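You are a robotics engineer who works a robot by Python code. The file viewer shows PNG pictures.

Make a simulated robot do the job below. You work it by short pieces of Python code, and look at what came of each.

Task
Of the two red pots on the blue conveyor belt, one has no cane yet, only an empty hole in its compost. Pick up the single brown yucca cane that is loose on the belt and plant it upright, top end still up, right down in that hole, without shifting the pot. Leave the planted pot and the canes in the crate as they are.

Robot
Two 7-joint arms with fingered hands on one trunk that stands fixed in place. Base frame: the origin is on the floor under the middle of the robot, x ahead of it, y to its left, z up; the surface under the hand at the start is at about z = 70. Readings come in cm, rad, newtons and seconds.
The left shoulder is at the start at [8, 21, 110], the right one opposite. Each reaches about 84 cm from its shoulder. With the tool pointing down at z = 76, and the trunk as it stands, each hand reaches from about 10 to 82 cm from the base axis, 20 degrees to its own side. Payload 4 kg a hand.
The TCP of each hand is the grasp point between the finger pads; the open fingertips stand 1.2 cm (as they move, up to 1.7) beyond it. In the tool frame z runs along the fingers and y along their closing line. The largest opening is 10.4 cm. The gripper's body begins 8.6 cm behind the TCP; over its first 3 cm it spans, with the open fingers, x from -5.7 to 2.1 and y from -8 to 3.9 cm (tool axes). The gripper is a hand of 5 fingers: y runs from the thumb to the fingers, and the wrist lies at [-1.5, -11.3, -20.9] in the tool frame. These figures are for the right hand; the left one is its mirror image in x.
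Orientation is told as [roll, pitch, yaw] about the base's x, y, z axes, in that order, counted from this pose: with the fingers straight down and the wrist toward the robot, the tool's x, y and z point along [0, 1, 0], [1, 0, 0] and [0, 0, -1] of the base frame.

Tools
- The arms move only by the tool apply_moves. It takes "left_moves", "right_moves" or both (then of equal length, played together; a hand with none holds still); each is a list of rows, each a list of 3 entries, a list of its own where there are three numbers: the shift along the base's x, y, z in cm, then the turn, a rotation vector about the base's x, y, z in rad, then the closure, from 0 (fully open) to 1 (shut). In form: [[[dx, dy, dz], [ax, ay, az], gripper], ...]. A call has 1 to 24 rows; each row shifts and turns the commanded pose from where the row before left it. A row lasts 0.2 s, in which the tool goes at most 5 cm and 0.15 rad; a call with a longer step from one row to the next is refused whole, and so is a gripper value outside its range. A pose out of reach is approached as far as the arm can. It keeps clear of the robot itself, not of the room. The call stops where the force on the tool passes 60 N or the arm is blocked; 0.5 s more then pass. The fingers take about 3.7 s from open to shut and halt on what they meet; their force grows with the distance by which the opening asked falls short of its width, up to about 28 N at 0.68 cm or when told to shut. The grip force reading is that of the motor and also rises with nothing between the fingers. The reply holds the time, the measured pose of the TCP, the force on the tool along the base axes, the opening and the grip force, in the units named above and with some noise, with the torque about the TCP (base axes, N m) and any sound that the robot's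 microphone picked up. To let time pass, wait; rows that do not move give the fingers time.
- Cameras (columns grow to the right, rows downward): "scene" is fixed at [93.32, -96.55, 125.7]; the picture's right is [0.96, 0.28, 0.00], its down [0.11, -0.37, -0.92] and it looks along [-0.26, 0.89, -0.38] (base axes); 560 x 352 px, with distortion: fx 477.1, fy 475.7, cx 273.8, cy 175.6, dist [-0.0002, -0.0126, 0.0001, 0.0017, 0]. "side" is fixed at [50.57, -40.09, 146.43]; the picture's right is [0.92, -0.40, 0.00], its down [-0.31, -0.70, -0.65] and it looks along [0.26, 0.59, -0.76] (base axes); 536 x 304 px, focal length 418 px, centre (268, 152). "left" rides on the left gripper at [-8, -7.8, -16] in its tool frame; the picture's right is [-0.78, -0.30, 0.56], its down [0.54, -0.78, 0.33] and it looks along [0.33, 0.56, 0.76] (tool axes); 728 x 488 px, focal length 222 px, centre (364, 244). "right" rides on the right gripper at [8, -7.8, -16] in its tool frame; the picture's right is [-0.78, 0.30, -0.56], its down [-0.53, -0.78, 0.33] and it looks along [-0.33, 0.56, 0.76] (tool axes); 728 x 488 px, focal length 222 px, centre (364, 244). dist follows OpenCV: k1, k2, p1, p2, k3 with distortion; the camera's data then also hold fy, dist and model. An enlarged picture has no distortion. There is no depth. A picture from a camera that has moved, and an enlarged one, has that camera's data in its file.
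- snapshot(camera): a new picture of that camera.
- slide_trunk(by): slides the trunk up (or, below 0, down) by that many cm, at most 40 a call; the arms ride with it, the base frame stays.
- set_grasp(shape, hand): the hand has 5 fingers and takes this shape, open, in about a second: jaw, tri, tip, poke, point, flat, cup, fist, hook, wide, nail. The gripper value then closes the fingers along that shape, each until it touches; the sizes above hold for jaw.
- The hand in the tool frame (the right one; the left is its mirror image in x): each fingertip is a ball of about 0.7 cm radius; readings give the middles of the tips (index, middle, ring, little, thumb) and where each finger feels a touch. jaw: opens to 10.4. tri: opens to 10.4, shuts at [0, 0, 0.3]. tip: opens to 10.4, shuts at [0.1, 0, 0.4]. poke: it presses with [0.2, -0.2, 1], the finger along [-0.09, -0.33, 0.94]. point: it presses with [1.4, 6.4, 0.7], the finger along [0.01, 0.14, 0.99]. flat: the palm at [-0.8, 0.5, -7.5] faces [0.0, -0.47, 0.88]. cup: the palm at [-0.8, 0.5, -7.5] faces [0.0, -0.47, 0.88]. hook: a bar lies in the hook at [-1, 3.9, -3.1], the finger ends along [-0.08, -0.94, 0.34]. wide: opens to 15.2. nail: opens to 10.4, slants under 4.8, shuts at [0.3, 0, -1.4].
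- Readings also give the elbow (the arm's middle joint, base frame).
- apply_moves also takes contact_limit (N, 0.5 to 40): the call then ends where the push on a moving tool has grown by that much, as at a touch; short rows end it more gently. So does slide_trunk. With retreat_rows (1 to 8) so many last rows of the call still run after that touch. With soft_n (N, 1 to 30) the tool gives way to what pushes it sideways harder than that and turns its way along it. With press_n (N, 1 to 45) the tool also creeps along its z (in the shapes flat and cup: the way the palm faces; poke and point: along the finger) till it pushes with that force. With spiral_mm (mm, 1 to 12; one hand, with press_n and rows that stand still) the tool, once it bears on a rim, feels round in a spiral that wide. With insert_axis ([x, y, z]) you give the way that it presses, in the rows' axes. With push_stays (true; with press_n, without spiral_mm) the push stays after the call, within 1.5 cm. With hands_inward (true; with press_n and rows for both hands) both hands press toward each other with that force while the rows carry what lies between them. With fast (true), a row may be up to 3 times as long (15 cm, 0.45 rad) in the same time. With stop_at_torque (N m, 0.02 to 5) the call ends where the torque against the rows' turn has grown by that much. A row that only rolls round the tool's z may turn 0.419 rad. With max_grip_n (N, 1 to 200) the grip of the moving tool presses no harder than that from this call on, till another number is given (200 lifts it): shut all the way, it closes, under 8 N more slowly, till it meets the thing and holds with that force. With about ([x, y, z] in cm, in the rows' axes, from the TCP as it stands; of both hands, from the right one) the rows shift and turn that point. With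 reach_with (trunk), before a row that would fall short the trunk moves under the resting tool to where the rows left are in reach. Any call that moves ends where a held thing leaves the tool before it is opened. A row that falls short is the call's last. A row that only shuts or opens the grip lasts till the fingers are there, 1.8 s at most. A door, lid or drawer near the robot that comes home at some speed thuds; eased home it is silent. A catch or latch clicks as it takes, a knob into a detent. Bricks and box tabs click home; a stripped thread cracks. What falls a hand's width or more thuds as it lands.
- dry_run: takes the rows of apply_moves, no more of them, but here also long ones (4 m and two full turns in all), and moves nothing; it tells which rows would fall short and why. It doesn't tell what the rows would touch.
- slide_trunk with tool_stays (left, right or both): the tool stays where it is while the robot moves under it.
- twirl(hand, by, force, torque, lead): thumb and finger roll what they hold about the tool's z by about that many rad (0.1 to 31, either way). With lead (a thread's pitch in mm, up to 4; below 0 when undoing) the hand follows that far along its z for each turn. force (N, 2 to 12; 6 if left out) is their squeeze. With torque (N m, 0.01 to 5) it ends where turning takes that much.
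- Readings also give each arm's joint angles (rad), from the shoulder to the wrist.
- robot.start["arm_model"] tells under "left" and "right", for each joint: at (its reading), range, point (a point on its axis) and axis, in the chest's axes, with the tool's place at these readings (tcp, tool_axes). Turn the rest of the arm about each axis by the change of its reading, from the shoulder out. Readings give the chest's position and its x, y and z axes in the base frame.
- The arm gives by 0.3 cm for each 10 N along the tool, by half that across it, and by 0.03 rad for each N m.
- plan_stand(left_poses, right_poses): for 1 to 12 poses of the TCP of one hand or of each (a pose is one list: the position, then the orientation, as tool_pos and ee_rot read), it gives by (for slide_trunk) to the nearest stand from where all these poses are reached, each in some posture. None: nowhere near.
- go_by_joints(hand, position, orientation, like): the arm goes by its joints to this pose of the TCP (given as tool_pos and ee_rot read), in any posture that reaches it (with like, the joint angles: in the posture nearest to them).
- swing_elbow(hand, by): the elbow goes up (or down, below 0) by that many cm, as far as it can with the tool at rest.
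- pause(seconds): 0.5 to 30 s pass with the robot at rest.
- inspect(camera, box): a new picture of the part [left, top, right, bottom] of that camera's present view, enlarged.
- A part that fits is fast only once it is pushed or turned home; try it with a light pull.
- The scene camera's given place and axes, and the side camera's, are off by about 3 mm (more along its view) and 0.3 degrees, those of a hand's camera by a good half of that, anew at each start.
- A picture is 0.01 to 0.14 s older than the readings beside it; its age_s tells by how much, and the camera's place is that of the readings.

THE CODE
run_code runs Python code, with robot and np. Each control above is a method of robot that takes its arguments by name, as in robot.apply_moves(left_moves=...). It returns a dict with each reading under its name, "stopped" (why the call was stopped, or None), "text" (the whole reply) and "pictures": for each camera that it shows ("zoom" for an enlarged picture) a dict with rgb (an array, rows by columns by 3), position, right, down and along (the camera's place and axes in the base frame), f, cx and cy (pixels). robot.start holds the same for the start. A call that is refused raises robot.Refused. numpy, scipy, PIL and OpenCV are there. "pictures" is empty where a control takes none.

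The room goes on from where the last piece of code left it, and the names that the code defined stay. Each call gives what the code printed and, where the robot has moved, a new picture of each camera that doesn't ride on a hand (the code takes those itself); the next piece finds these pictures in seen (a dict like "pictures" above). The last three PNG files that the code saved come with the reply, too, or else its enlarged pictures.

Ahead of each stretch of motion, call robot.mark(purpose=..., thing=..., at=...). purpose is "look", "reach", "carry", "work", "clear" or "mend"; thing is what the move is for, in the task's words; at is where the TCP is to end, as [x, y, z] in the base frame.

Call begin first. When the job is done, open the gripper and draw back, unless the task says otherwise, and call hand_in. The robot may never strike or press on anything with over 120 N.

Request:
begin()

```text
The code runs in /workdir/runs/start0.
t: 0.0
left_tool_pos: [57.73, 21.15, 92.88]
left_ee_rot: [0.001, 0.001, 0.001]
left_wrist_force: [-0.3, 0.4, -0.5]
left_wrist_torque: [-0.03, -0.01, 0.0]
left_grip_width: 10.36
left_grip_force: 0.0
left_shape: jaw
left_fingertips: [[-0.65, 5.74, 0.26], [1.06, 5.88, 0.43], [2.86, 5.97, 0.0], [4.35, 5.69, -1.86], [-0.01, -5.89, 0.24]]
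left_joint angles: [0.079, 0.86, -0.047, 1.628, 0.059, -1.84, -0.002]
left_elbow: [29.55, 22.85, 88.82]
right_tool_pos: [58.57, -18.83, 102.45]
right_ee_rot: [-0.001, 0.001, 0.002]
right_wrist_force: [-0.9, -0.9, -0.1]
right_wrist_torque: [0.01, 0.01, -0.02]
right_grip_width: 10.37
right_grip_force: 0.0
right_shape: jaw
right_fingertips: [[0.62, 5.69, 0.32], [-1.1, 5.87, 0.39], [-2.8, 5.88, -0.02], [-4.33, 5.71, -1.87], [-0.05, -6.0, 0.19]]
right_joint angles: [-0.133, 1.168, 0.161, 1.497, -0.176, -1.998, -0.108]
right_elbow: [34.31, -17.12, 96.29]
trunk travel left (down, up): [-47.5, 36.5]
chest position: [0.27, 0.08, 109.96]
chest axes: [[1.0, -0.0002, -0.0032], [0.0002, 1.0, -0.0002], [0.0032, 0.0002, 1.0]]
at 0 s; pictures: scene, side
```

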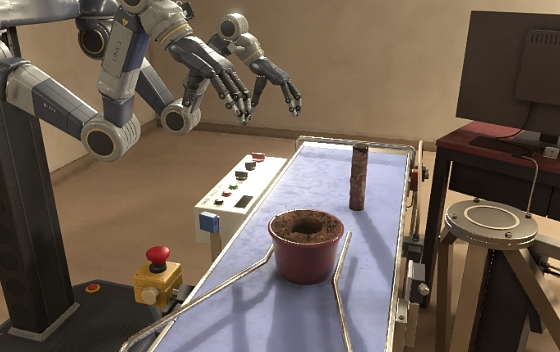

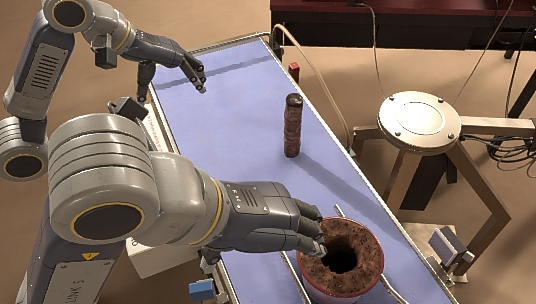

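```python
from PIL import Image
import json
print(robot.start.keys())
print(robot.start['arm_model'])
P={}
for c in ['scene','side','left','right']:
    r=robot.snapshot(camera=c)
    P[c]=r['pictures'][c]
    print(c,{k:v for k,v in P[c].items() if k!='rgb'})
def save(p,n,s=1):
    im=Image.fromarray(np.asarray(p['rgb']).astype(np.uint8))
    if s!=1: im=im.resize((int(im.width*s),int(im.height*s)),Image.LANCZOS)
    im.save(n)
save(P['left'],'l.png',1.5);save(P['right'],'r.png',1.5);save(P['scene'],'sc.png',2)
```

```text
dict_keys(['stopped', 'text', 't', 'left_tool_pos', 'left_ee_rot', 'left_wrist_force', 'left_wrist_torque', 'left_grip_width', 'left_grip_force', 'left_shape', 'left_fingertips', 'left_joint angles', 'left_elbow', 'right_tool_pos', 'right_ee_rot', 'right_wrist_force', 'right_wrist_torque', 'right_grip_width', 'right_grip_force', 'right_shape', 'right_fingertips', 'right_joint angles', 'right_elbow', 'trunk travel left (down, up)', 'chest position', 'chest axes', 'pictures', 'arm_model'])
{'left': {'at': [0.07802, 0.8608, -0.04677, 1.62822, 0.05917, -1.83993, -0.00105], 'range': [[-1.8675, 1.8675], [-1.15192, 2.16421], [-2.56563, 2.56563], [0.03491, 2.56563], [-2.86234, 2.86234], [-2.00713, 2.00713], [-3.00197, 3.00197]], 'point': [[7.62, 20.98, 7.04], [7.65, 20.98, 0.04], [14.47, 21.51, -5.81], [29.09, 22.75, -20.96], [33.32, 22.64, -12.11], [45.67, 22.65, 4.12], [49.91, 22.65, -1.45]], 'axis': [[-0.0032, -0.0002, 1.0], [0.078, -0.997, 0.0001], [-0.7582, -0.0592, 0.6493], [0.0477, -0.9982, -0.0354], [-0.6057, -0.0007, -0.7957], [0.0006, -1.0, 0.0004], [-0.6061, -0.0001, 0.7954]], 'slides': [False, False, False, False, False, False, False], 'tcp': [57.13, 21.16, -16.74], 'tool_axes': [[0.0002, 1.0, 0.0003], [1.0, -0.0002, 0.0054], [0.0054, 0.0003, -1.0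]]}, 'right': {'at': [-0.13317, 1.16815, 0.16092, 1.49679, -0.17593, -1.99823, -0.10804], 'range': [[-1.8675, 1.8675], [-1.15192, 2.16421], [-2.56563, 2.56563], [0.03491, 2.56563], [-2.86234, 2.86234], [-2.00713, 2.00713], [-3.00197, 3.00197]], 'point': [[7.62, -21.02, 7.03], [7.65, -21.02, 0.03], [15.86, -19.92, -3.47], [34.24, -17.14, -13.45], [36.97, -18.34, -4.11], [46.52, -20.35, 13.8], [50.76, -20.35, 8.24]], 'axis': [[0.0032, 0.0002, -1.0], [0.1327, -0.9912, 0.0003], [0.9132, 0.1222, -0.3889], [0.0692, -0.9867, -0.1473], [0.4681, -0.0983, 0.8782], [-0.0861, -0.9941, -0.0654], [0.6062, -0.0002, -0.7953]], 'slides': [False, False, False, False, False, False, False], 'tcp': [57.98, -18.85, -7.06], 'tool_axes': [[0.0003, 1.0, 0.0], [1.0, -0.0003, 0.0056], [0.0056, 0.0, -1.0]]}}
scene {'position': array([ 93.32, -96.55, 125.7 ]), 'right': array([0.9587, 0.2844, 0.    ]), 'down': array([ 0.1086, -0.3661, -0.9242]), 'along': array([-0.2628,  0.886 , -0.3819]), 'f': 477.1, 'cx': 273.8, 'cy': 175.6, 'fy': 475.7, 'dist': array([-0.0002, -0.0126,  0.0001,  0.0017,  0.    ]), 'model': 'radial', 'age_s': 0.099}
side {'position': array([ 50.57, -40.09, 146.43]), 'right': array([ 0.9162, -0.4007,  0.    ]), 'down': array([-0.3059, -0.6996, -0.6457]), 'along': array([ 0.2587,  0.5916, -0.7636]), 'f': 417.6, 'cx': 268.0, 'cy': 152.0, 'age_s': 0.062}
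left {'position': array([ 49.98,  13.01, 108.67]), 'right': array([-0.2958, -0.7764, -0.5565]), 'down': array([-0.7773,  0.5343, -0.3323]), 'along': array([ 0.5554,  0.3342, -0.7615]), 'f': 222.4, 'cx': 364.0, 'cy': 244.0, 'age_s': 0.049}
right {'position': array([ 51.06, -10.54, 118.46]), 'right': array([ 0.2966, -0.7765,  0.556 ]), 'down': array([-0.7778, -0.5342, -0.3311]), 'along': array([ 0.554 , -0.3343, -0.7624]), 'f': 222.4, 'cx': 364.0, 'cy': 244.0, 'age_s': 0.047}
at 0 s; pictures: l.png, r.png, sc.png
```

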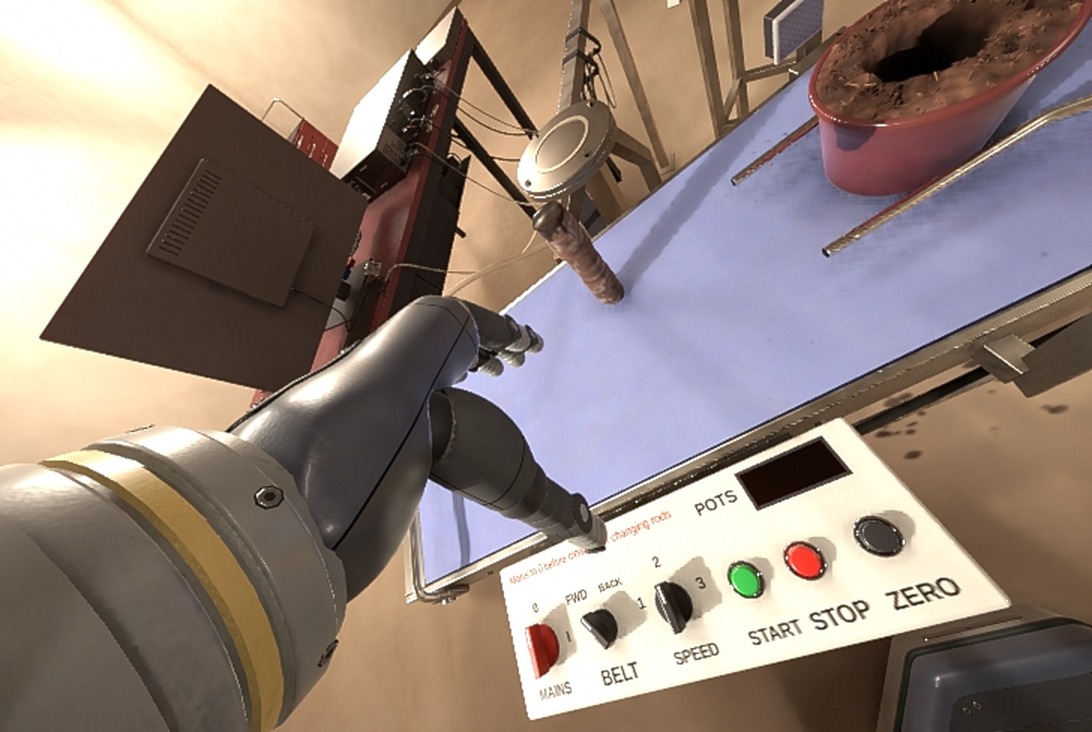

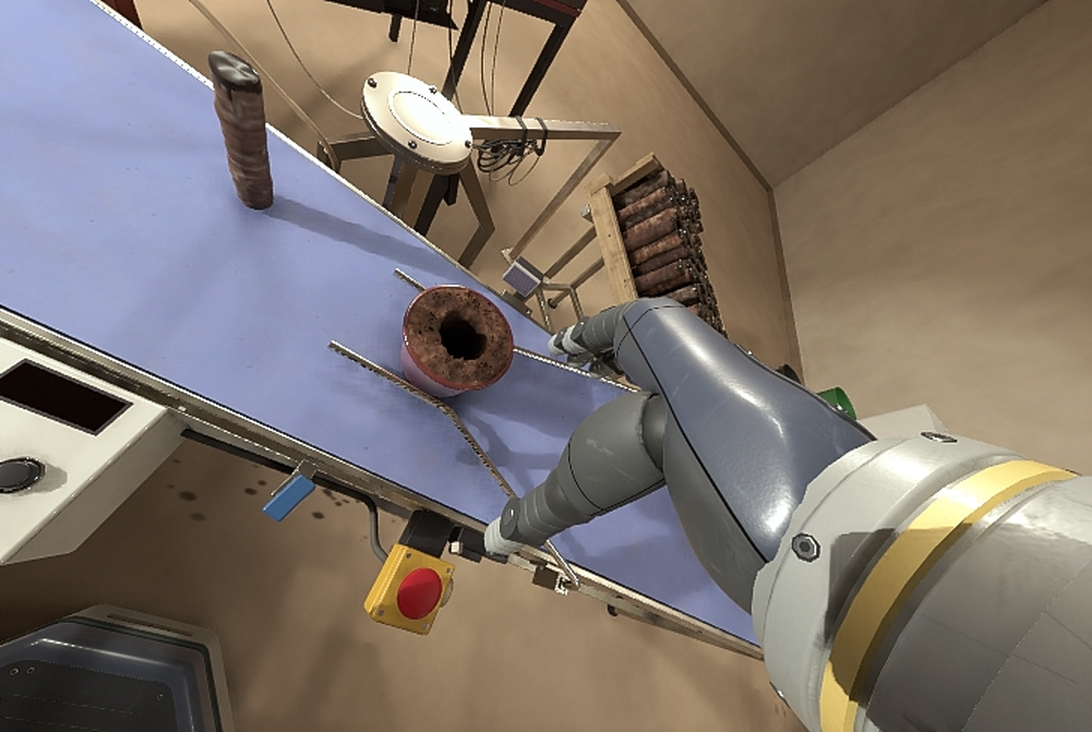

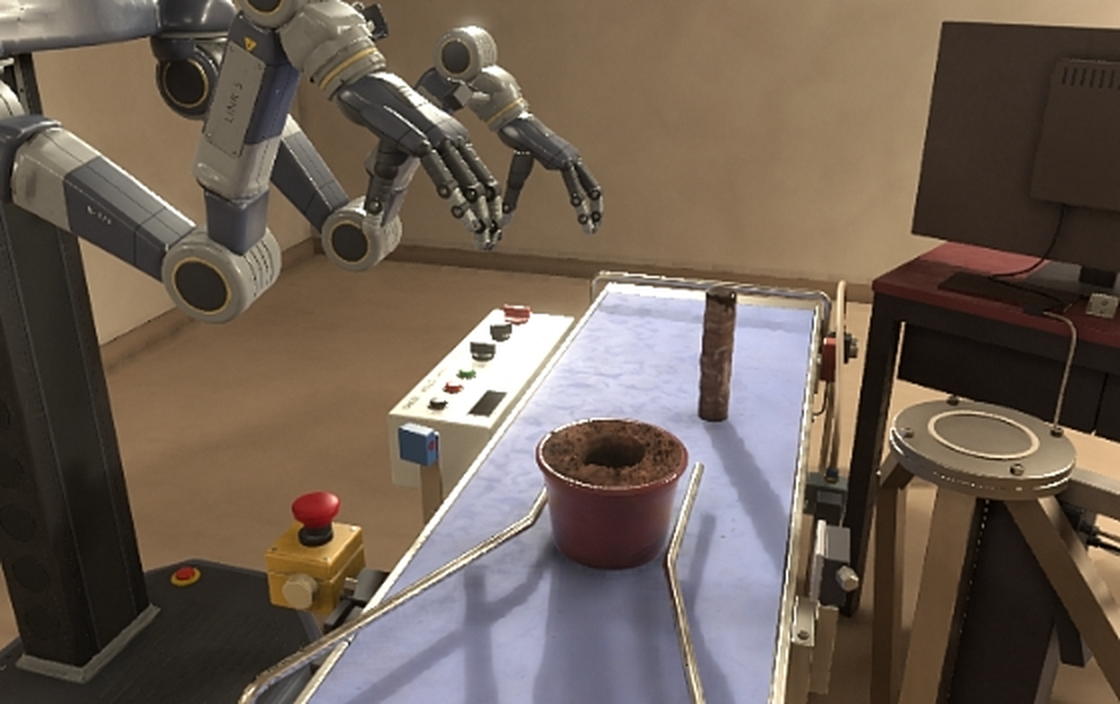

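```python
Z={}
def zoom(cam,box,name):
    r=robot.inspect(camera=cam,box=box)
    p=r['pictures']['zoom']; Z[name]=p
    save(p,name+'.png')
    print(name,p['rgb'].shape,{k:v for k,v in p.items() if k!='rgb'})
    return p
zoom('scene',[315,130,405,220],'c_scene')
zoom('side',[250,82,335,167],'c_side')
zoom('right',[100,25,220,145],'c_right')
```

```text
c_scene (350, 560, 3) {'position': array([ 93.32, -96.55, 125.7 ]), 'right': array([0.9587, 0.2844, 0.    ]), 'down': array([ 0.1086, -0.3661, -0.9242]), 'along': array([-0.2628,  0.886 , -0.3819]), 'f': 1850.9, 'cx': -54.2, 'cy': 177.3, 'age_s': 0.099}
c_side (304, 536, 3) {'position': array([ 50.57, -40.09, 146.43]), 'right': array([ 0.9162, -0.4007,  0.    ]), 'down': array([-0.3059, -0.6996, -0.6457]), 'along': array([ 0.2587,  0.5916, -0.7636]), 'f': 1493.6, 'cx': 180.4, 'cy': 250.4, 'age_s': 0.062}
c_right (488, 728, 3) {'position': array([ 51.06, -10.54, 118.46]), 'right': array([ 0.2966, -0.7765,  0.556 ]), 'down': array([-0.7778, -0.5342, -0.3311]), 'along': array([ 0.554 , -0.3343, -0.7624]), 'f': 904.5, 'cx': 1193.6, 'cy': 890.6, 'age_s': 0.047}
at 0 s; pictures: c_scene.png, c_side.png, c_right.png
```

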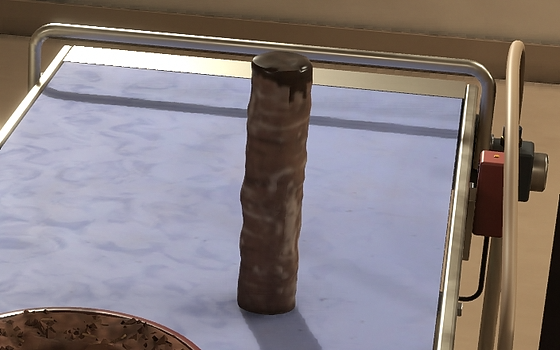

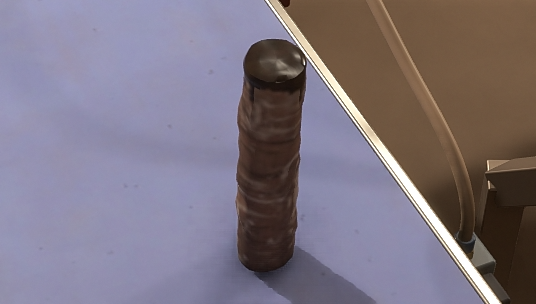

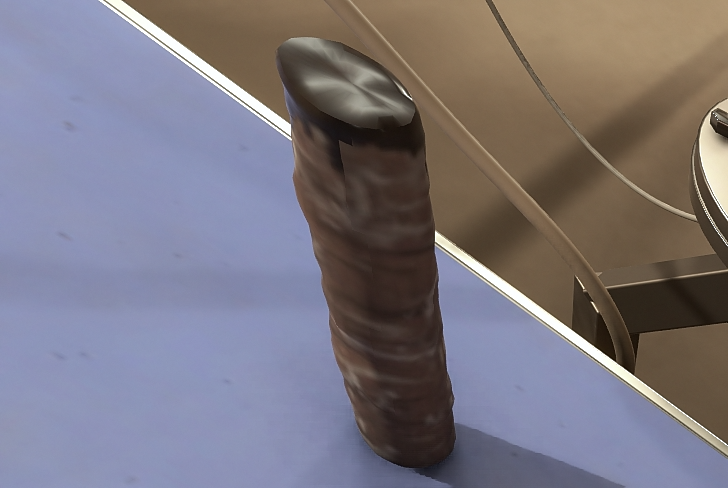

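```python
zoom('scene',[257,195,357,295],'p_scene')
zoom('side',[290,204,390,304],'p_side')
zoom('right',[255,180,355,280],'p_right')
```

```text
p_scene (350, 560, 3) {'position': array([ 93.32, -96.55, 125.7 ]), 'right': array([0.9587, 0.2844, 0.    ]), 'down': array([ 0.1086, -0.3661, -0.9242]), 'along': array([-0.2628,  0.886 , -0.3819]), 'f': 1664.6, 'cx': 164.2, 'cy': -68.0, 'age_s': 0.099}
p_side (304, 536, 3) {'position': array([ 50.57, -40.09, 146.43]), 'right': array([ 0.9162, -0.4007,  0.    ]), 'down': array([-0.3059, -0.6996, -0.6457]), 'along': array([ 0.2587,  0.5916, -0.7636]), 'f': 1269.6, 'cx': 49.1, 'cy': -158.1, 'age_s': 0.062}
p_right (488, 728, 3) {'position': array([ 51.06, -10.54, 118.46]), 'right': array([ 0.2966, -0.7765,  0.556 ]), 'down': array([-0.7778, -0.5342, -0.3311]), 'along': array([ 0.554 , -0.3343, -0.7624]), 'f': 1085.4, 'cx': 651.9, 'cy': 312.3, 'age_s': 0.047}
at 0 s; pictures: p_scene.png, p_side.png, p_right.png
```

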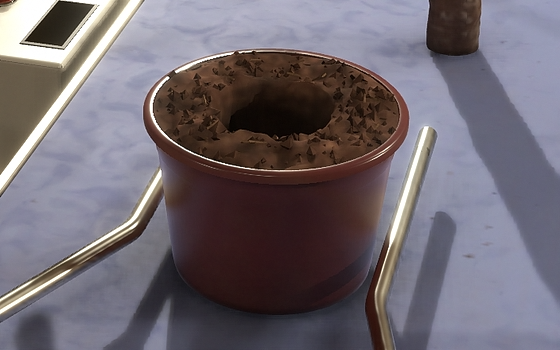

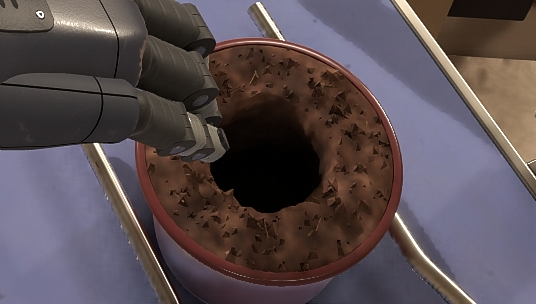

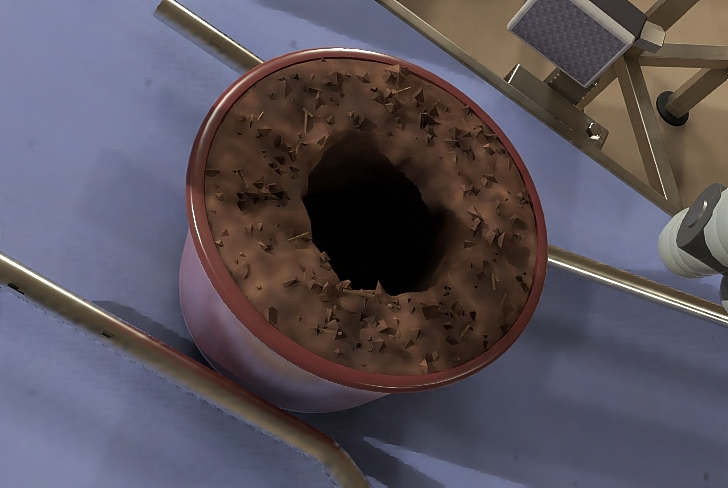

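```python
zoom('left',[340,120,430,210],'c_left')
zoom('left',[528,0,728,140],'p_left')
```

```text
c_left (488, 728, 3) {'position': array([ 49.98,  13.01, 108.67]), 'right': array([-0.2958, -0.7764, -0.5565]), 'down': array([-0.7773,  0.5343, -0.3323]), 'along': array([ 0.5554,  0.3342, -0.7615]), 'f': 1206.0, 'cx': 250.1, 'cy': 672.4, 'age_s': 0.049}
p_left (488, 728, 3) {'position': array([ 49.98,  13.01, 108.67]), 'right': array([-0.2958, -0.7764, -0.5565]), 'down': array([-0.7773,  0.5343, -0.3323]), 'along': array([ 0.5554,  0.3342, -0.7615]), 'f': 775.3, 'cx': -540.8, 'cy': 850.5, 'age_s': 0.049}
at 0 s; pictures: c_left.png, p_left.png
```

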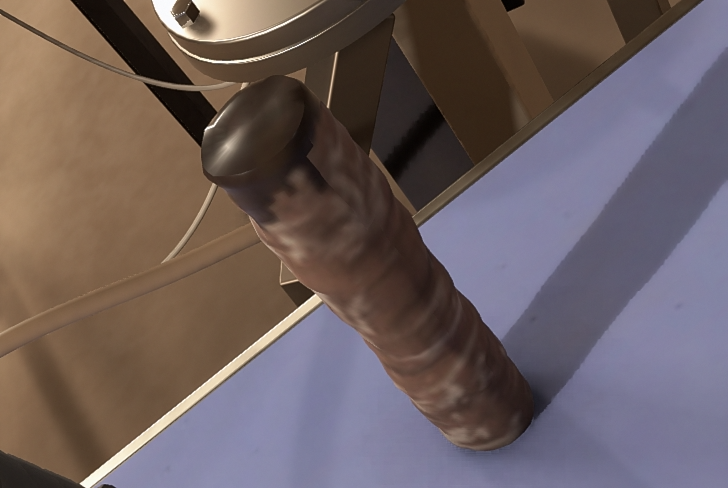

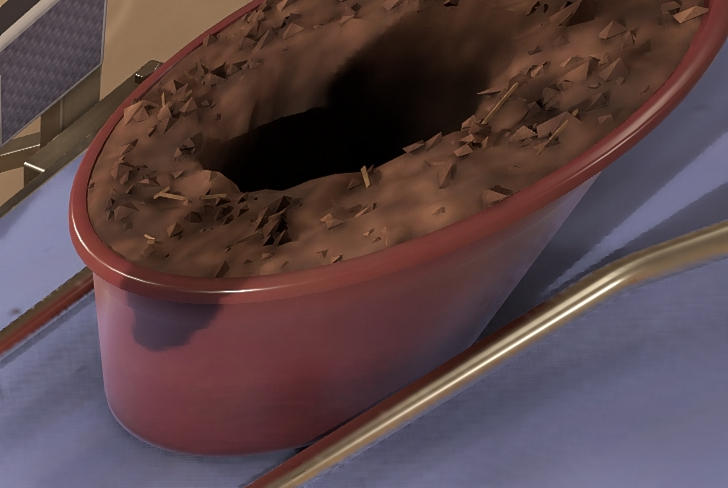

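```python
from scipy.optimize import least_squares
from scipy.spatial.transform import Rotation as Rot
from PIL import ImageDraw
def ray(p,u,v):
    d=np.array(p['along'])+np.array(p['right'])*(u-p['cx'])/p['f']+np.array(p['down'])*(v-p['cy'])/p.get('fy',p['f'])
    return np.array(p['position'],float),d/np.linalg.norm(d)
def proj(p,X):
    d=np.asarray(X,float)-p['position']
    z=d@p['along']
    return np.stack([p['cx']+p['f']*(d@p['right'])/z,p['cy']+p.get('fy',p['f'])*(d@p['down'])/z],-1)
def tri(obs):
    A=np.zeros((3,3));b=np.zeros(3)
    rs=[ray(*o) for o in obs]
    for o,d in rs:
        M=np.eye(3)-np.outer(d,d);A+=M;b+=M@o
    X=np.linalg.solve(A,b)
    return X,[round(float(np.linalg.norm(np.cross(X-o,d))),2) for o,d in rs]
def onz(p,u,v,z):
    o,d=ray(p,u,v);return o+d*(z-o[2])/d[2]
print('top',tri([(Z['c_scene'],282,62),(Z['c_side'],275,61),(Z['c_right'],346,82),(Z['c_left'],255,127)]))
print('bot',tri([(Z['c_scene'],267,302),(Z['c_side'],266,251),(Z['c_right'],407,433),(Z['c_left'],486,408)]))
rim={'p_scene':[(144,112),(409,116),(275,49),(200,60),(350,62)],
'p_side':[(137,160),(403,175),(255,38),(280,284),(350,68),(180,247),(370,250)],
'p_right':[(187,190),(335,47),(548,255),(405,393),(240,78),(480,118),(260,332),(500,350)],
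'p_left':[(69,215),(230,303),(130,95),(600,168),(420,262)]}
def circres(q,obs):
    out=[]
    for n,pts in obs.items():
        for u,v in pts:
            X=onz(Z[n],u,v,q[2]);out.append(np.hypot(*(X[:2]-q[:2]))-q[3])
    return np.array(out)
s=least_squares(circres,[74,-15,80,7],args=(rim,));print(s.x,s.fun.round(2))
```

```text
top (array([81.63933646, 16.54227263, 87.40252348]), [0.45, 0.29, 0.27, 0.44])
bot (array([81.85309306, 16.43103367, 70.5106187 ]), [0.41, 0.34, 0.24, 0.31])
[ 75.28004196 -14.69937115  80.25988444   7.49314887] [-0.36  0.37  0.19 -0.24  0.36  0.05 -0.02 -0.21  0.25  0.01  0.4   0.08
  0.02  0.11  0.02  0.01  0.04 -0.37 -0.14 -0.27 -0.37 -0.06 -0.03  0.08
  0.07]
at 0 s; pictures: none, as the robot has not moved
```

```python
import cv2
def rect(p,c,z,half=9,n=500,gain=0.6):
    xs=np.linspace(half,-half,n)
    X=np.zeros((n,n,3));X[...,0]=c[0]+xs[:,None];X[...,1]=c[1]+xs[None,:];X[...,2]=z
    uv=proj(p,X).astype(np.float32)
    im=cv2.remap(np.asarray(p['rgb']).astype(np.uint8),uv[...,0]-0.5,uv[...,1]-0.5,cv2.INTER_CUBIC)
    im=(255*(im/255.)**gain).astype(np.uint8)
    s=(n-1)/(2*half)
    for r in (2,3,7.5): cv2.circle(im,(n//2,n//2),int(round(r*s)),(0,255,0),1)
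    cv2.drawMarker(im,(n//2,n//2),(0,255,0),cv2.MARKER_CROSS,12)
    return im
ims=[rect(Z[n],(75.3,-14.7),80.3) for n in ['p_scene','p_side','p_right','p_left']]
Image.fromarray(np.vstack([np.hstack(ims[:2]),np.hstack(ims[2:])])).save('rect.png')
R0=np.array([[0,1,0],[1,0,0],[0,0,-1]],float).T
def Rtool(psi,th):
    psi,th=np.radians([psi,th])
    z=np.array([np.cos(th)*np.cos(psi),np.cos(th)*np.sin(psi),-np.sin(th)]);y=np.array([-np.sin(psi),np.cos(psi),0])
    return np.column_stack([np.cross(y,z),y,z])
def rpy(R): return Rot.from_matrix(R@R0.T).as_euler('xyz')
def Rof(e): return Rot.from_euler('xyz',e).as_matrix()@R0
def rows_from(poses,p,R):
    rows=[]
    for q,Q,g in poses:
        rows.append([[float(a) for a in np.array(q)-p],[float(a) for a in Rot.from_matrix(Q@R.T).as_rotvec()],float(g)]);p,R=np.array(q,float),Q
    return rows
p0=np.array(robot.start['left_tool_pos']);Rs=Rof(robot.start['left_ee_rot'])
Rg=Rtool(-40,27);Rp=Rtool(-63,27)
G=np.array([81.7,16.5,84.8])
poses=[(G-8*Rg[:,2],Rg,0),(G,Rg,0),(G+[0,0,13],Rg,0),([75.3,-14.7,98],Rp,0),([75.3,-14.7,85],Rp,0),(np.array([75.3,-14.7,86])-10*Rp[:,2],Rp,0)]
r=robot.dry_run(left_moves=rows_from(poses,p0,Rs));print(r['text'])
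for n,w,X in [('c_scene',60,[81.7,16.5,80]),('c_side',62,[81.7,16.5,86])]:
    p=Z[n];print(w/p['f']*((np.array(X)-p['position'])@p['along']))
```

```text
every row is in reach
left fingertips at the last pose, as now bent (base frame): [[76.6, -4.6, 91.0], [76.3, -3.9, 89.4], [75.9, -2.9, 88.1], [74.6, -0.9, 87.6], [66.0, -9.6, 90.5]]
3.911681862877519
3.6394831454204613
at 0 s; pictures: scene, side, rect.png
```

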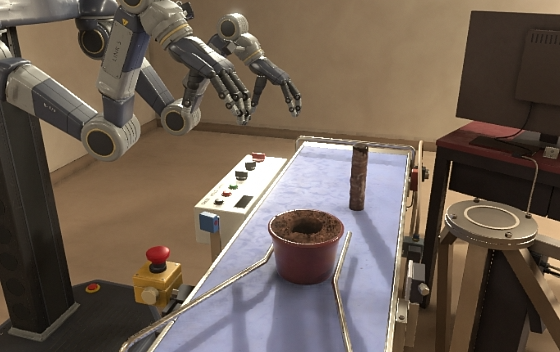

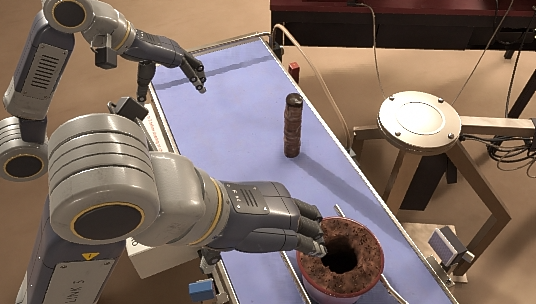

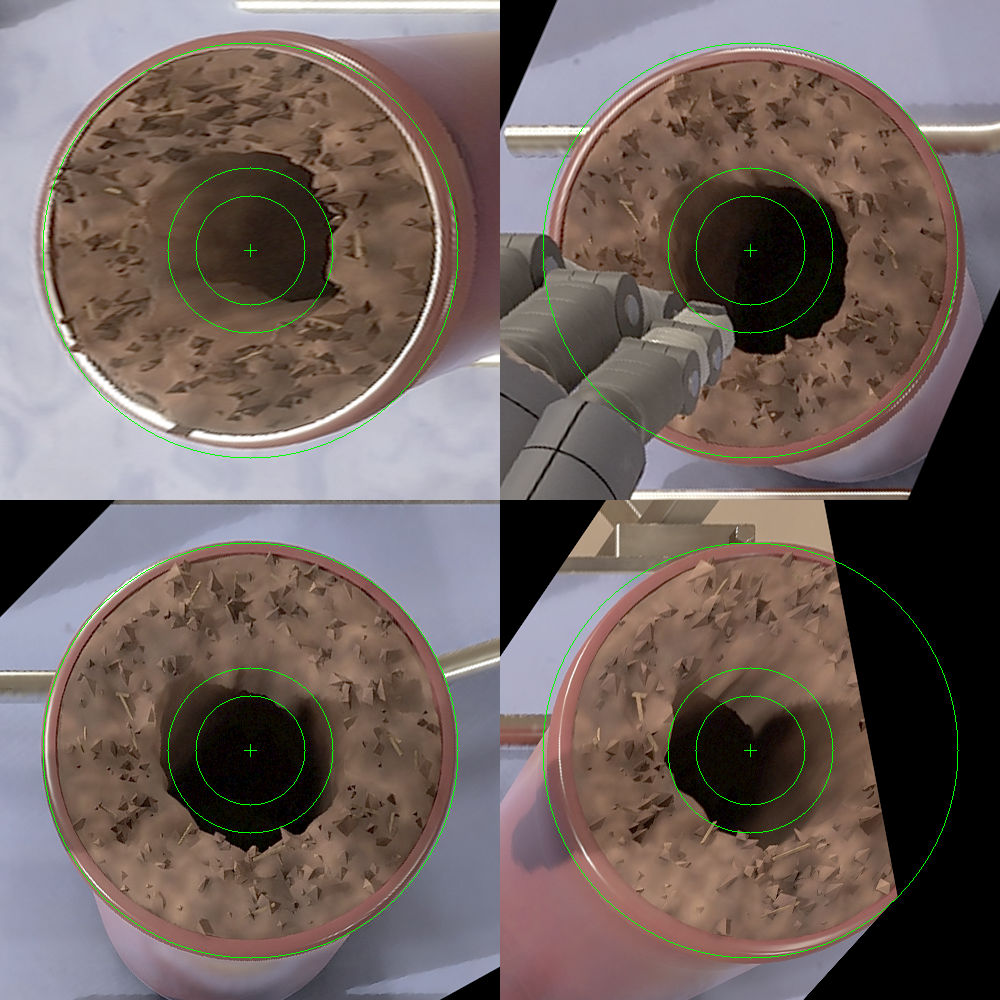

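```python
from scipy.spatial.transform import Slerp
def ease(t): return t*t*(3-2*t)
def bez(pts,t):
    pts=[np.array(p,float) for p in pts]
    while len(pts)>1: pts=[a*(1-t)+b*t for a,b in zip(pts[:-1],pts[1:])]
    return pts[0]
def slerp(A,B,t): return Rot.from_rotvec(Rot.from_matrix(B@A.T).as_rotvec()*t).as_matrix()@A
cur={'p':p0.copy(),'R':Rs.copy()}
def go(poses,**k):
    r=robot.apply_moves(left_moves=rows_from(poses,cur['p'],cur['R']),**k)
    if r['stopped']:
        cur['p']=np.array(r['left_tool_pos']);cur['R']=Rof(r['left_ee_rot'])
    else:
        cur['p']=np.array(poses[-1][0],float);cur['R']=poses[-1][1]
    print('stopped',r['stopped']);print('\n'.join(l for l in r['text'].split('\n') if not l.startswith('right_') or 'tool_pos' in l))
    return r
pre=G-7*Rg[:,2]
N=15
poses=[(bez([p0,pre-6*Rg[:,2],pre],ease(i/N)),slerp(Rs,Rg,ease(i/N)),0) for i in range(1,N+1)]
rows=rows_from(poses,p0,Rs)
print(max(np.linalg.norm(a[0]) for a in rows),max(np.linalg.norm(a[1]) for a in rows))
d=robot.dry_run(left_moves=rows);print(d['text'])
assert 'every row is in reach' in d['text']
robot.mark(purpose='reach',thing='loose brown yucca cane',at=[float(a) for a in G])
r=robot.set_grasp(shape='tri',hand='left')
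r=go(poses)
P['left1']=robot.snapshot(camera='left')['pictures']['left'];save(P['left1'],'l.png',1.5)
print({k:v for k,v in P['left1'].items() if k!='rgb'})
print(proj(P['left1'],[81.7,16.5,87.4]),proj(P['left1'],[81.7,16.5,70.4]))
```

```text
2.2256970758622554 0.13737427415724318
every row is in reach
left fingertips at the last pose, as now bent (base frame): [[81.0, 24.6, 88.4], [80.5, 25.2, 86.8], [79.7, 26.0, 85.5], [77.7, 27.3, 85.0], [73.2, 15.9, 87.9]]
stopped None
t: 5.0
left_tool_pos: [76.75, 20.68, 87.98]
left_ee_rot: [-1.097, -0.006, 0.875]
left_wrist_force: [-0.5, 0.3, -0.6]
left_wrist_torque: [0.01, 0.0, 0.03]
left_grip_width: 10.21
left_grip_force: 0.0
left_shape: tri
left_fingertips: [[-0.92, 5.8, 0.38], [0.91, 5.93, 0.43], [2.51, -0.7, -5.5], [3.55, -0.81, -6.26], [-0.04, -6.05, 0.24]]
left_joint angles: [-0.154, 0.749, 0.405, 1.136, 0.054, -0.663, 0.92]
left_elbow: [26.52, 17.38, 86.65]
right_tool_pos: [58.59, -18.85, 102.48]
left joints allow a turn about the tool's z of: [0.524, -1.745]
trunk travel left (down, up): [-47.5, 36.5]
chest position: [0.29, 0.07, 109.96]
chest axes: [[1.0, 0.0, -0.0033], [0.0, 1.0, -0.0001], [0.0033, 0.0001, 1.0]]
{'position': array([ 63.57,  21.36, 102.27]), 'right': array([ 0.4599, -0.7735,  0.4361]), 'down': array([-0.4557, -0.6271, -0.6318]), 'along': array([ 0.7621,  0.0919, -0.6409]), 'f': 222.4, 'cx': 364.0, 'cy': 244.0, 'age_s': 0.028}
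[418.50535086 284.60163496] [352.14609305 342.19302024]
at 5 s; pictures: scene, side, l.png
```

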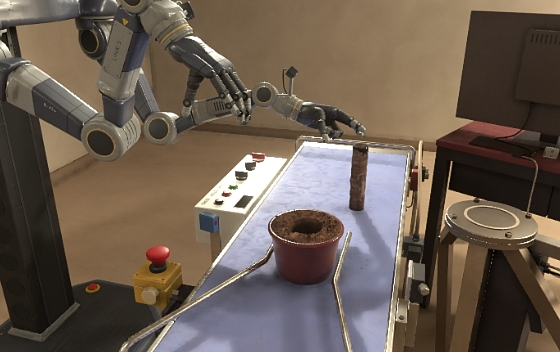

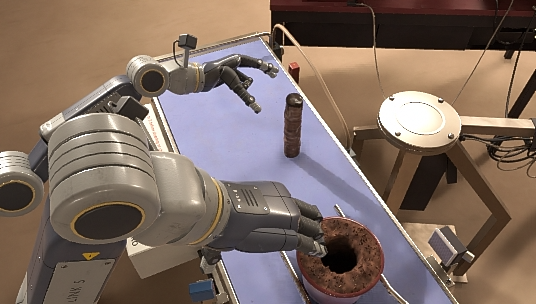

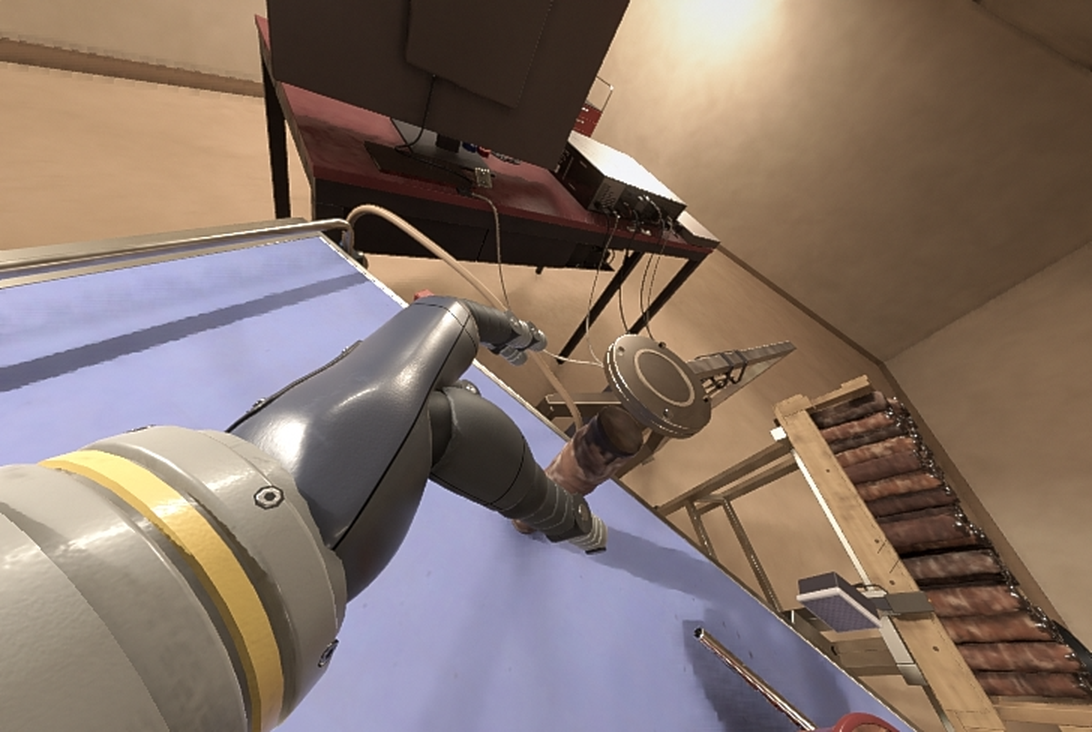

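```python
def tips(r):
    R=Rof(r['left_ee_rot']);return np.array(r['left_tool_pos'])+np.array(r['left_fingertips'])@R.T
def circ(c,rad,n=60):
    a=np.linspace(0,2*np.pi,n);return np.array(c)+np.c_[rad*np.cos(a),rad*np.sin(a),0*a]
def overlay(name,pts=(),circs=(),s=1.5,gain=0.8):
    p=Z[name];im=Image.fromarray((255*(np.asarray(p['rgb'])/255.)**gain).astype(np.uint8));im=im.resize((int(im.width*s),int(im.height*s)),Image.LANCZOS);d=ImageDraw.Draw(im)
    for X in pts:
        u,v=proj(p,X)*s;d.line([u-5,v,u+5,v],fill='red');d.line([u,v-5,u,v+5],fill='red')
    for c,rad in circs:
        d.line([tuple(a) for a in proj(p,circ(c,rad))*s],fill=(0,255,0))
    im.save(name+'.png')
C=[((81.7,16.5,87.3),1.85),((81.7,16.5,70.3),1.85)]
zoom('left',[325,250,445,370],'c_left1');overlay('c_left1',tips(r),C)
zoom('side',[215,55,325,165],'c_side1');overlay('c_side1',tips(r),C,2)
zoom('scene',[300,112,400,216],'c_scene1');overlay('c_scene1',tips(r),C,2)
```

```text
c_left1 (488, 728, 3) {'position': array([ 63.57,  21.36, 102.27]), 'right': array([ 0.4599, -0.7735,  0.4361]), 'down': array([-0.4557, -0.6271, -0.6318]), 'along': array([ 0.7621,  0.0919, -0.6409]), 'f': 904.5, 'cx': 278.6, 'cy': -24.4, 'age_s': 0.028}
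c_side1 (304, 536, 3) {'position': array([ 50.57, -40.09, 146.43]), 'right': array([ 0.9162, -0.4007,  0.    ]), 'down': array([-0.3059, -0.6996, -0.6457]), 'along': array([ 0.2587,  0.5916, -0.7636]), 'f': 1154.1, 'cx': 262.5, 'cy': 268.1, 'age_s': 0.041}
c_scene1 (350, 560, 3) {'position': array([ 93.32, -96.55, 125.7 ]), 'right': array([0.9587, 0.2844, 0.    ]), 'down': array([ 0.1086, -0.3661, -0.9242]), 'along': array([-0.2628,  0.886 , -0.3819]), 'f': 1601.7, 'cx': 24.4, 'cy': 214.0, 'age_s': 0.078}
at 5 s; pictures: c_left1.png, c_side1.png, c_scene1.png
```

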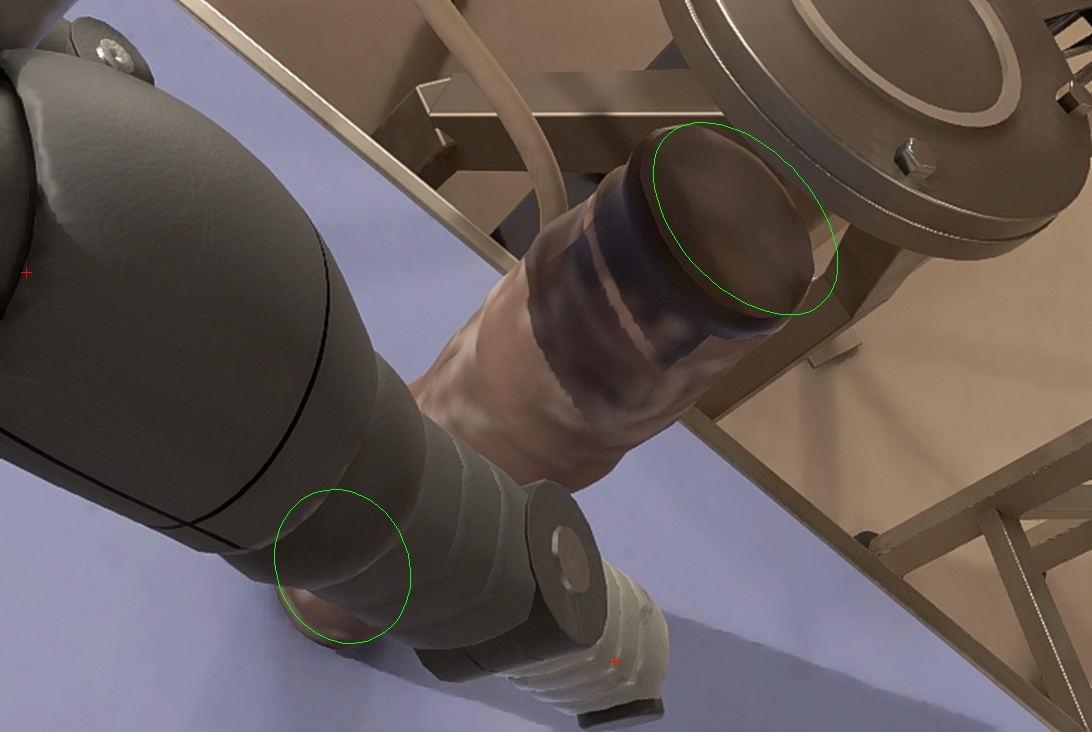

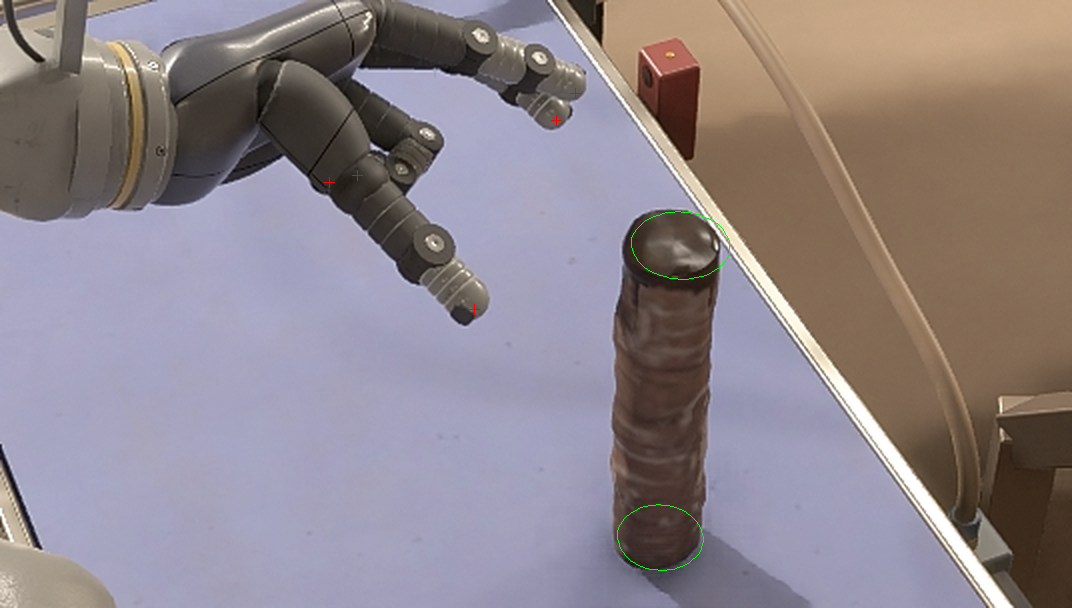

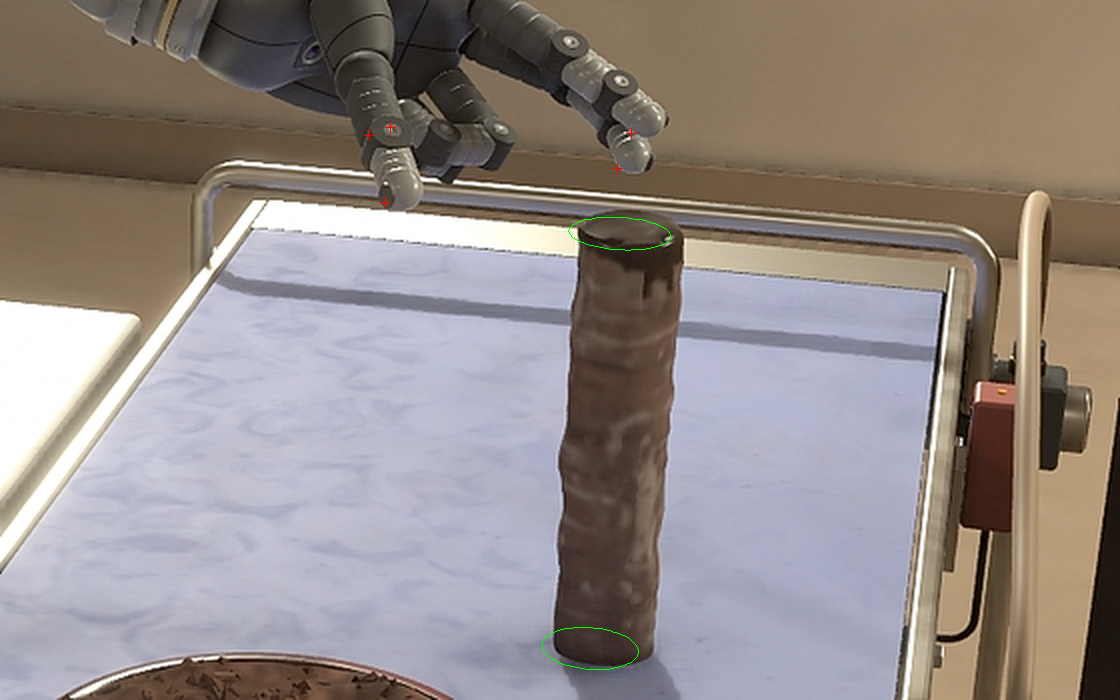

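```python
h=np.array([np.cos(np.radians(-40)),np.sin(np.radians(-40)),0])
G=np.array([81.58,16.47,84.1])+0.2*h
cur['p']=np.array(r['left_tool_pos'])
a=cur['p'].copy();N=7
robot.mark(purpose='reach',thing='loose brown yucca cane',at=[float(v) for v in G])
r=go([(a+(G-a)*ease(i/N),Rg,0.36*i/N) for i in range(1,N+1)])
C=[((81.55,16.47,86.9),1.85),((81.7,16.4,70.0),1.85)]
zoom('left',[290,200,430,360],'c_left2');overlay('c_left2',tips(r),C)
zoom('side',[235,65,335,165],'c_side2');overlay('c_side2',tips(r),C,2)
zoom('right',[90,10,230,150],'c_right2');overlay('c_right2',tips(r),C,1.5)
```

```text
stopped None
t: 6.9
left_tool_pos: [81.89, 16.23, 84.27]
left_ee_rot: [-1.097, -0.007, 0.875]
left_wrist_force: [0.0, -0.8, 0.2]
left_wrist_torque: [-0.01, -0.01, 0.03]
left_grip_width: 6.16
left_grip_force: 0.0
left_shape: tri
left_fingertips: [[-0.83, 4.06, 0.41], [0.96, 3.69, 0.27], [2.51, -0.65, -5.58], [3.76, -0.85, -6.41], [-0.04, -3.66, 0.3]]
left_joint angles: [-0.183, 0.895, 0.426, 0.752, -0.096, -0.405, 1.018]
left_elbow: [29.39, 16.33, 89.78]
right_tool_pos: [58.59, -18.86, 102.48]
left joints allow a turn about the tool's z of: [0.175, -1.222]
trunk travel left (down, up): [-47.5, 36.5]
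chest position: [0.3, 0.06, 109.96]
chest axes: [[1.0, 0.0, -0.0035], [0.0, 1.0, 0.0], [0.0035, 0.0, 1.0]]
c_left2 (488, 728, 3) {'position': array([68.77, 17.  , 98.52]), 'right': array([ 0.4586, -0.7752,  0.4345]), 'down': array([-0.4567, -0.625 , -0.6331]), 'along': array([ 0.7623,  0.0918, -0.6407]), 'f': 678.4, 'cx': 376.2, 'cy': 134.2, 'age_s': 0.047}
c_side2 (304, 536, 3) {'position': array([ 50.57, -40.09, 146.43]), 'right': array([ 0.9162, -0.4007,  0.    ]), 'down': array([-0.3059, -0.6996, -0.6457]), 'along': array([ 0.2587,  0.5916, -0.7636]), 'f': 1269.6, 'cx': 216.3, 'cy': 264.5, 'age_s': 0.093}
c_right2 (488, 728, 3) {'position': array([ 51.08, -10.57, 118.51]), 'right': array([ 0.2971, -0.7765,  0.5557]), 'down': array([-0.7781, -0.5342, -0.3304]), 'along': array([ 0.5534, -0.3342, -0.7629]), 'f': 775.3, 'cx': 1075.1, 'cy': 815.7, 'age_s': 0.045}
at 7 s; pictures: scene, side, c_left2.png, c_side2.png, c_right2.png
```

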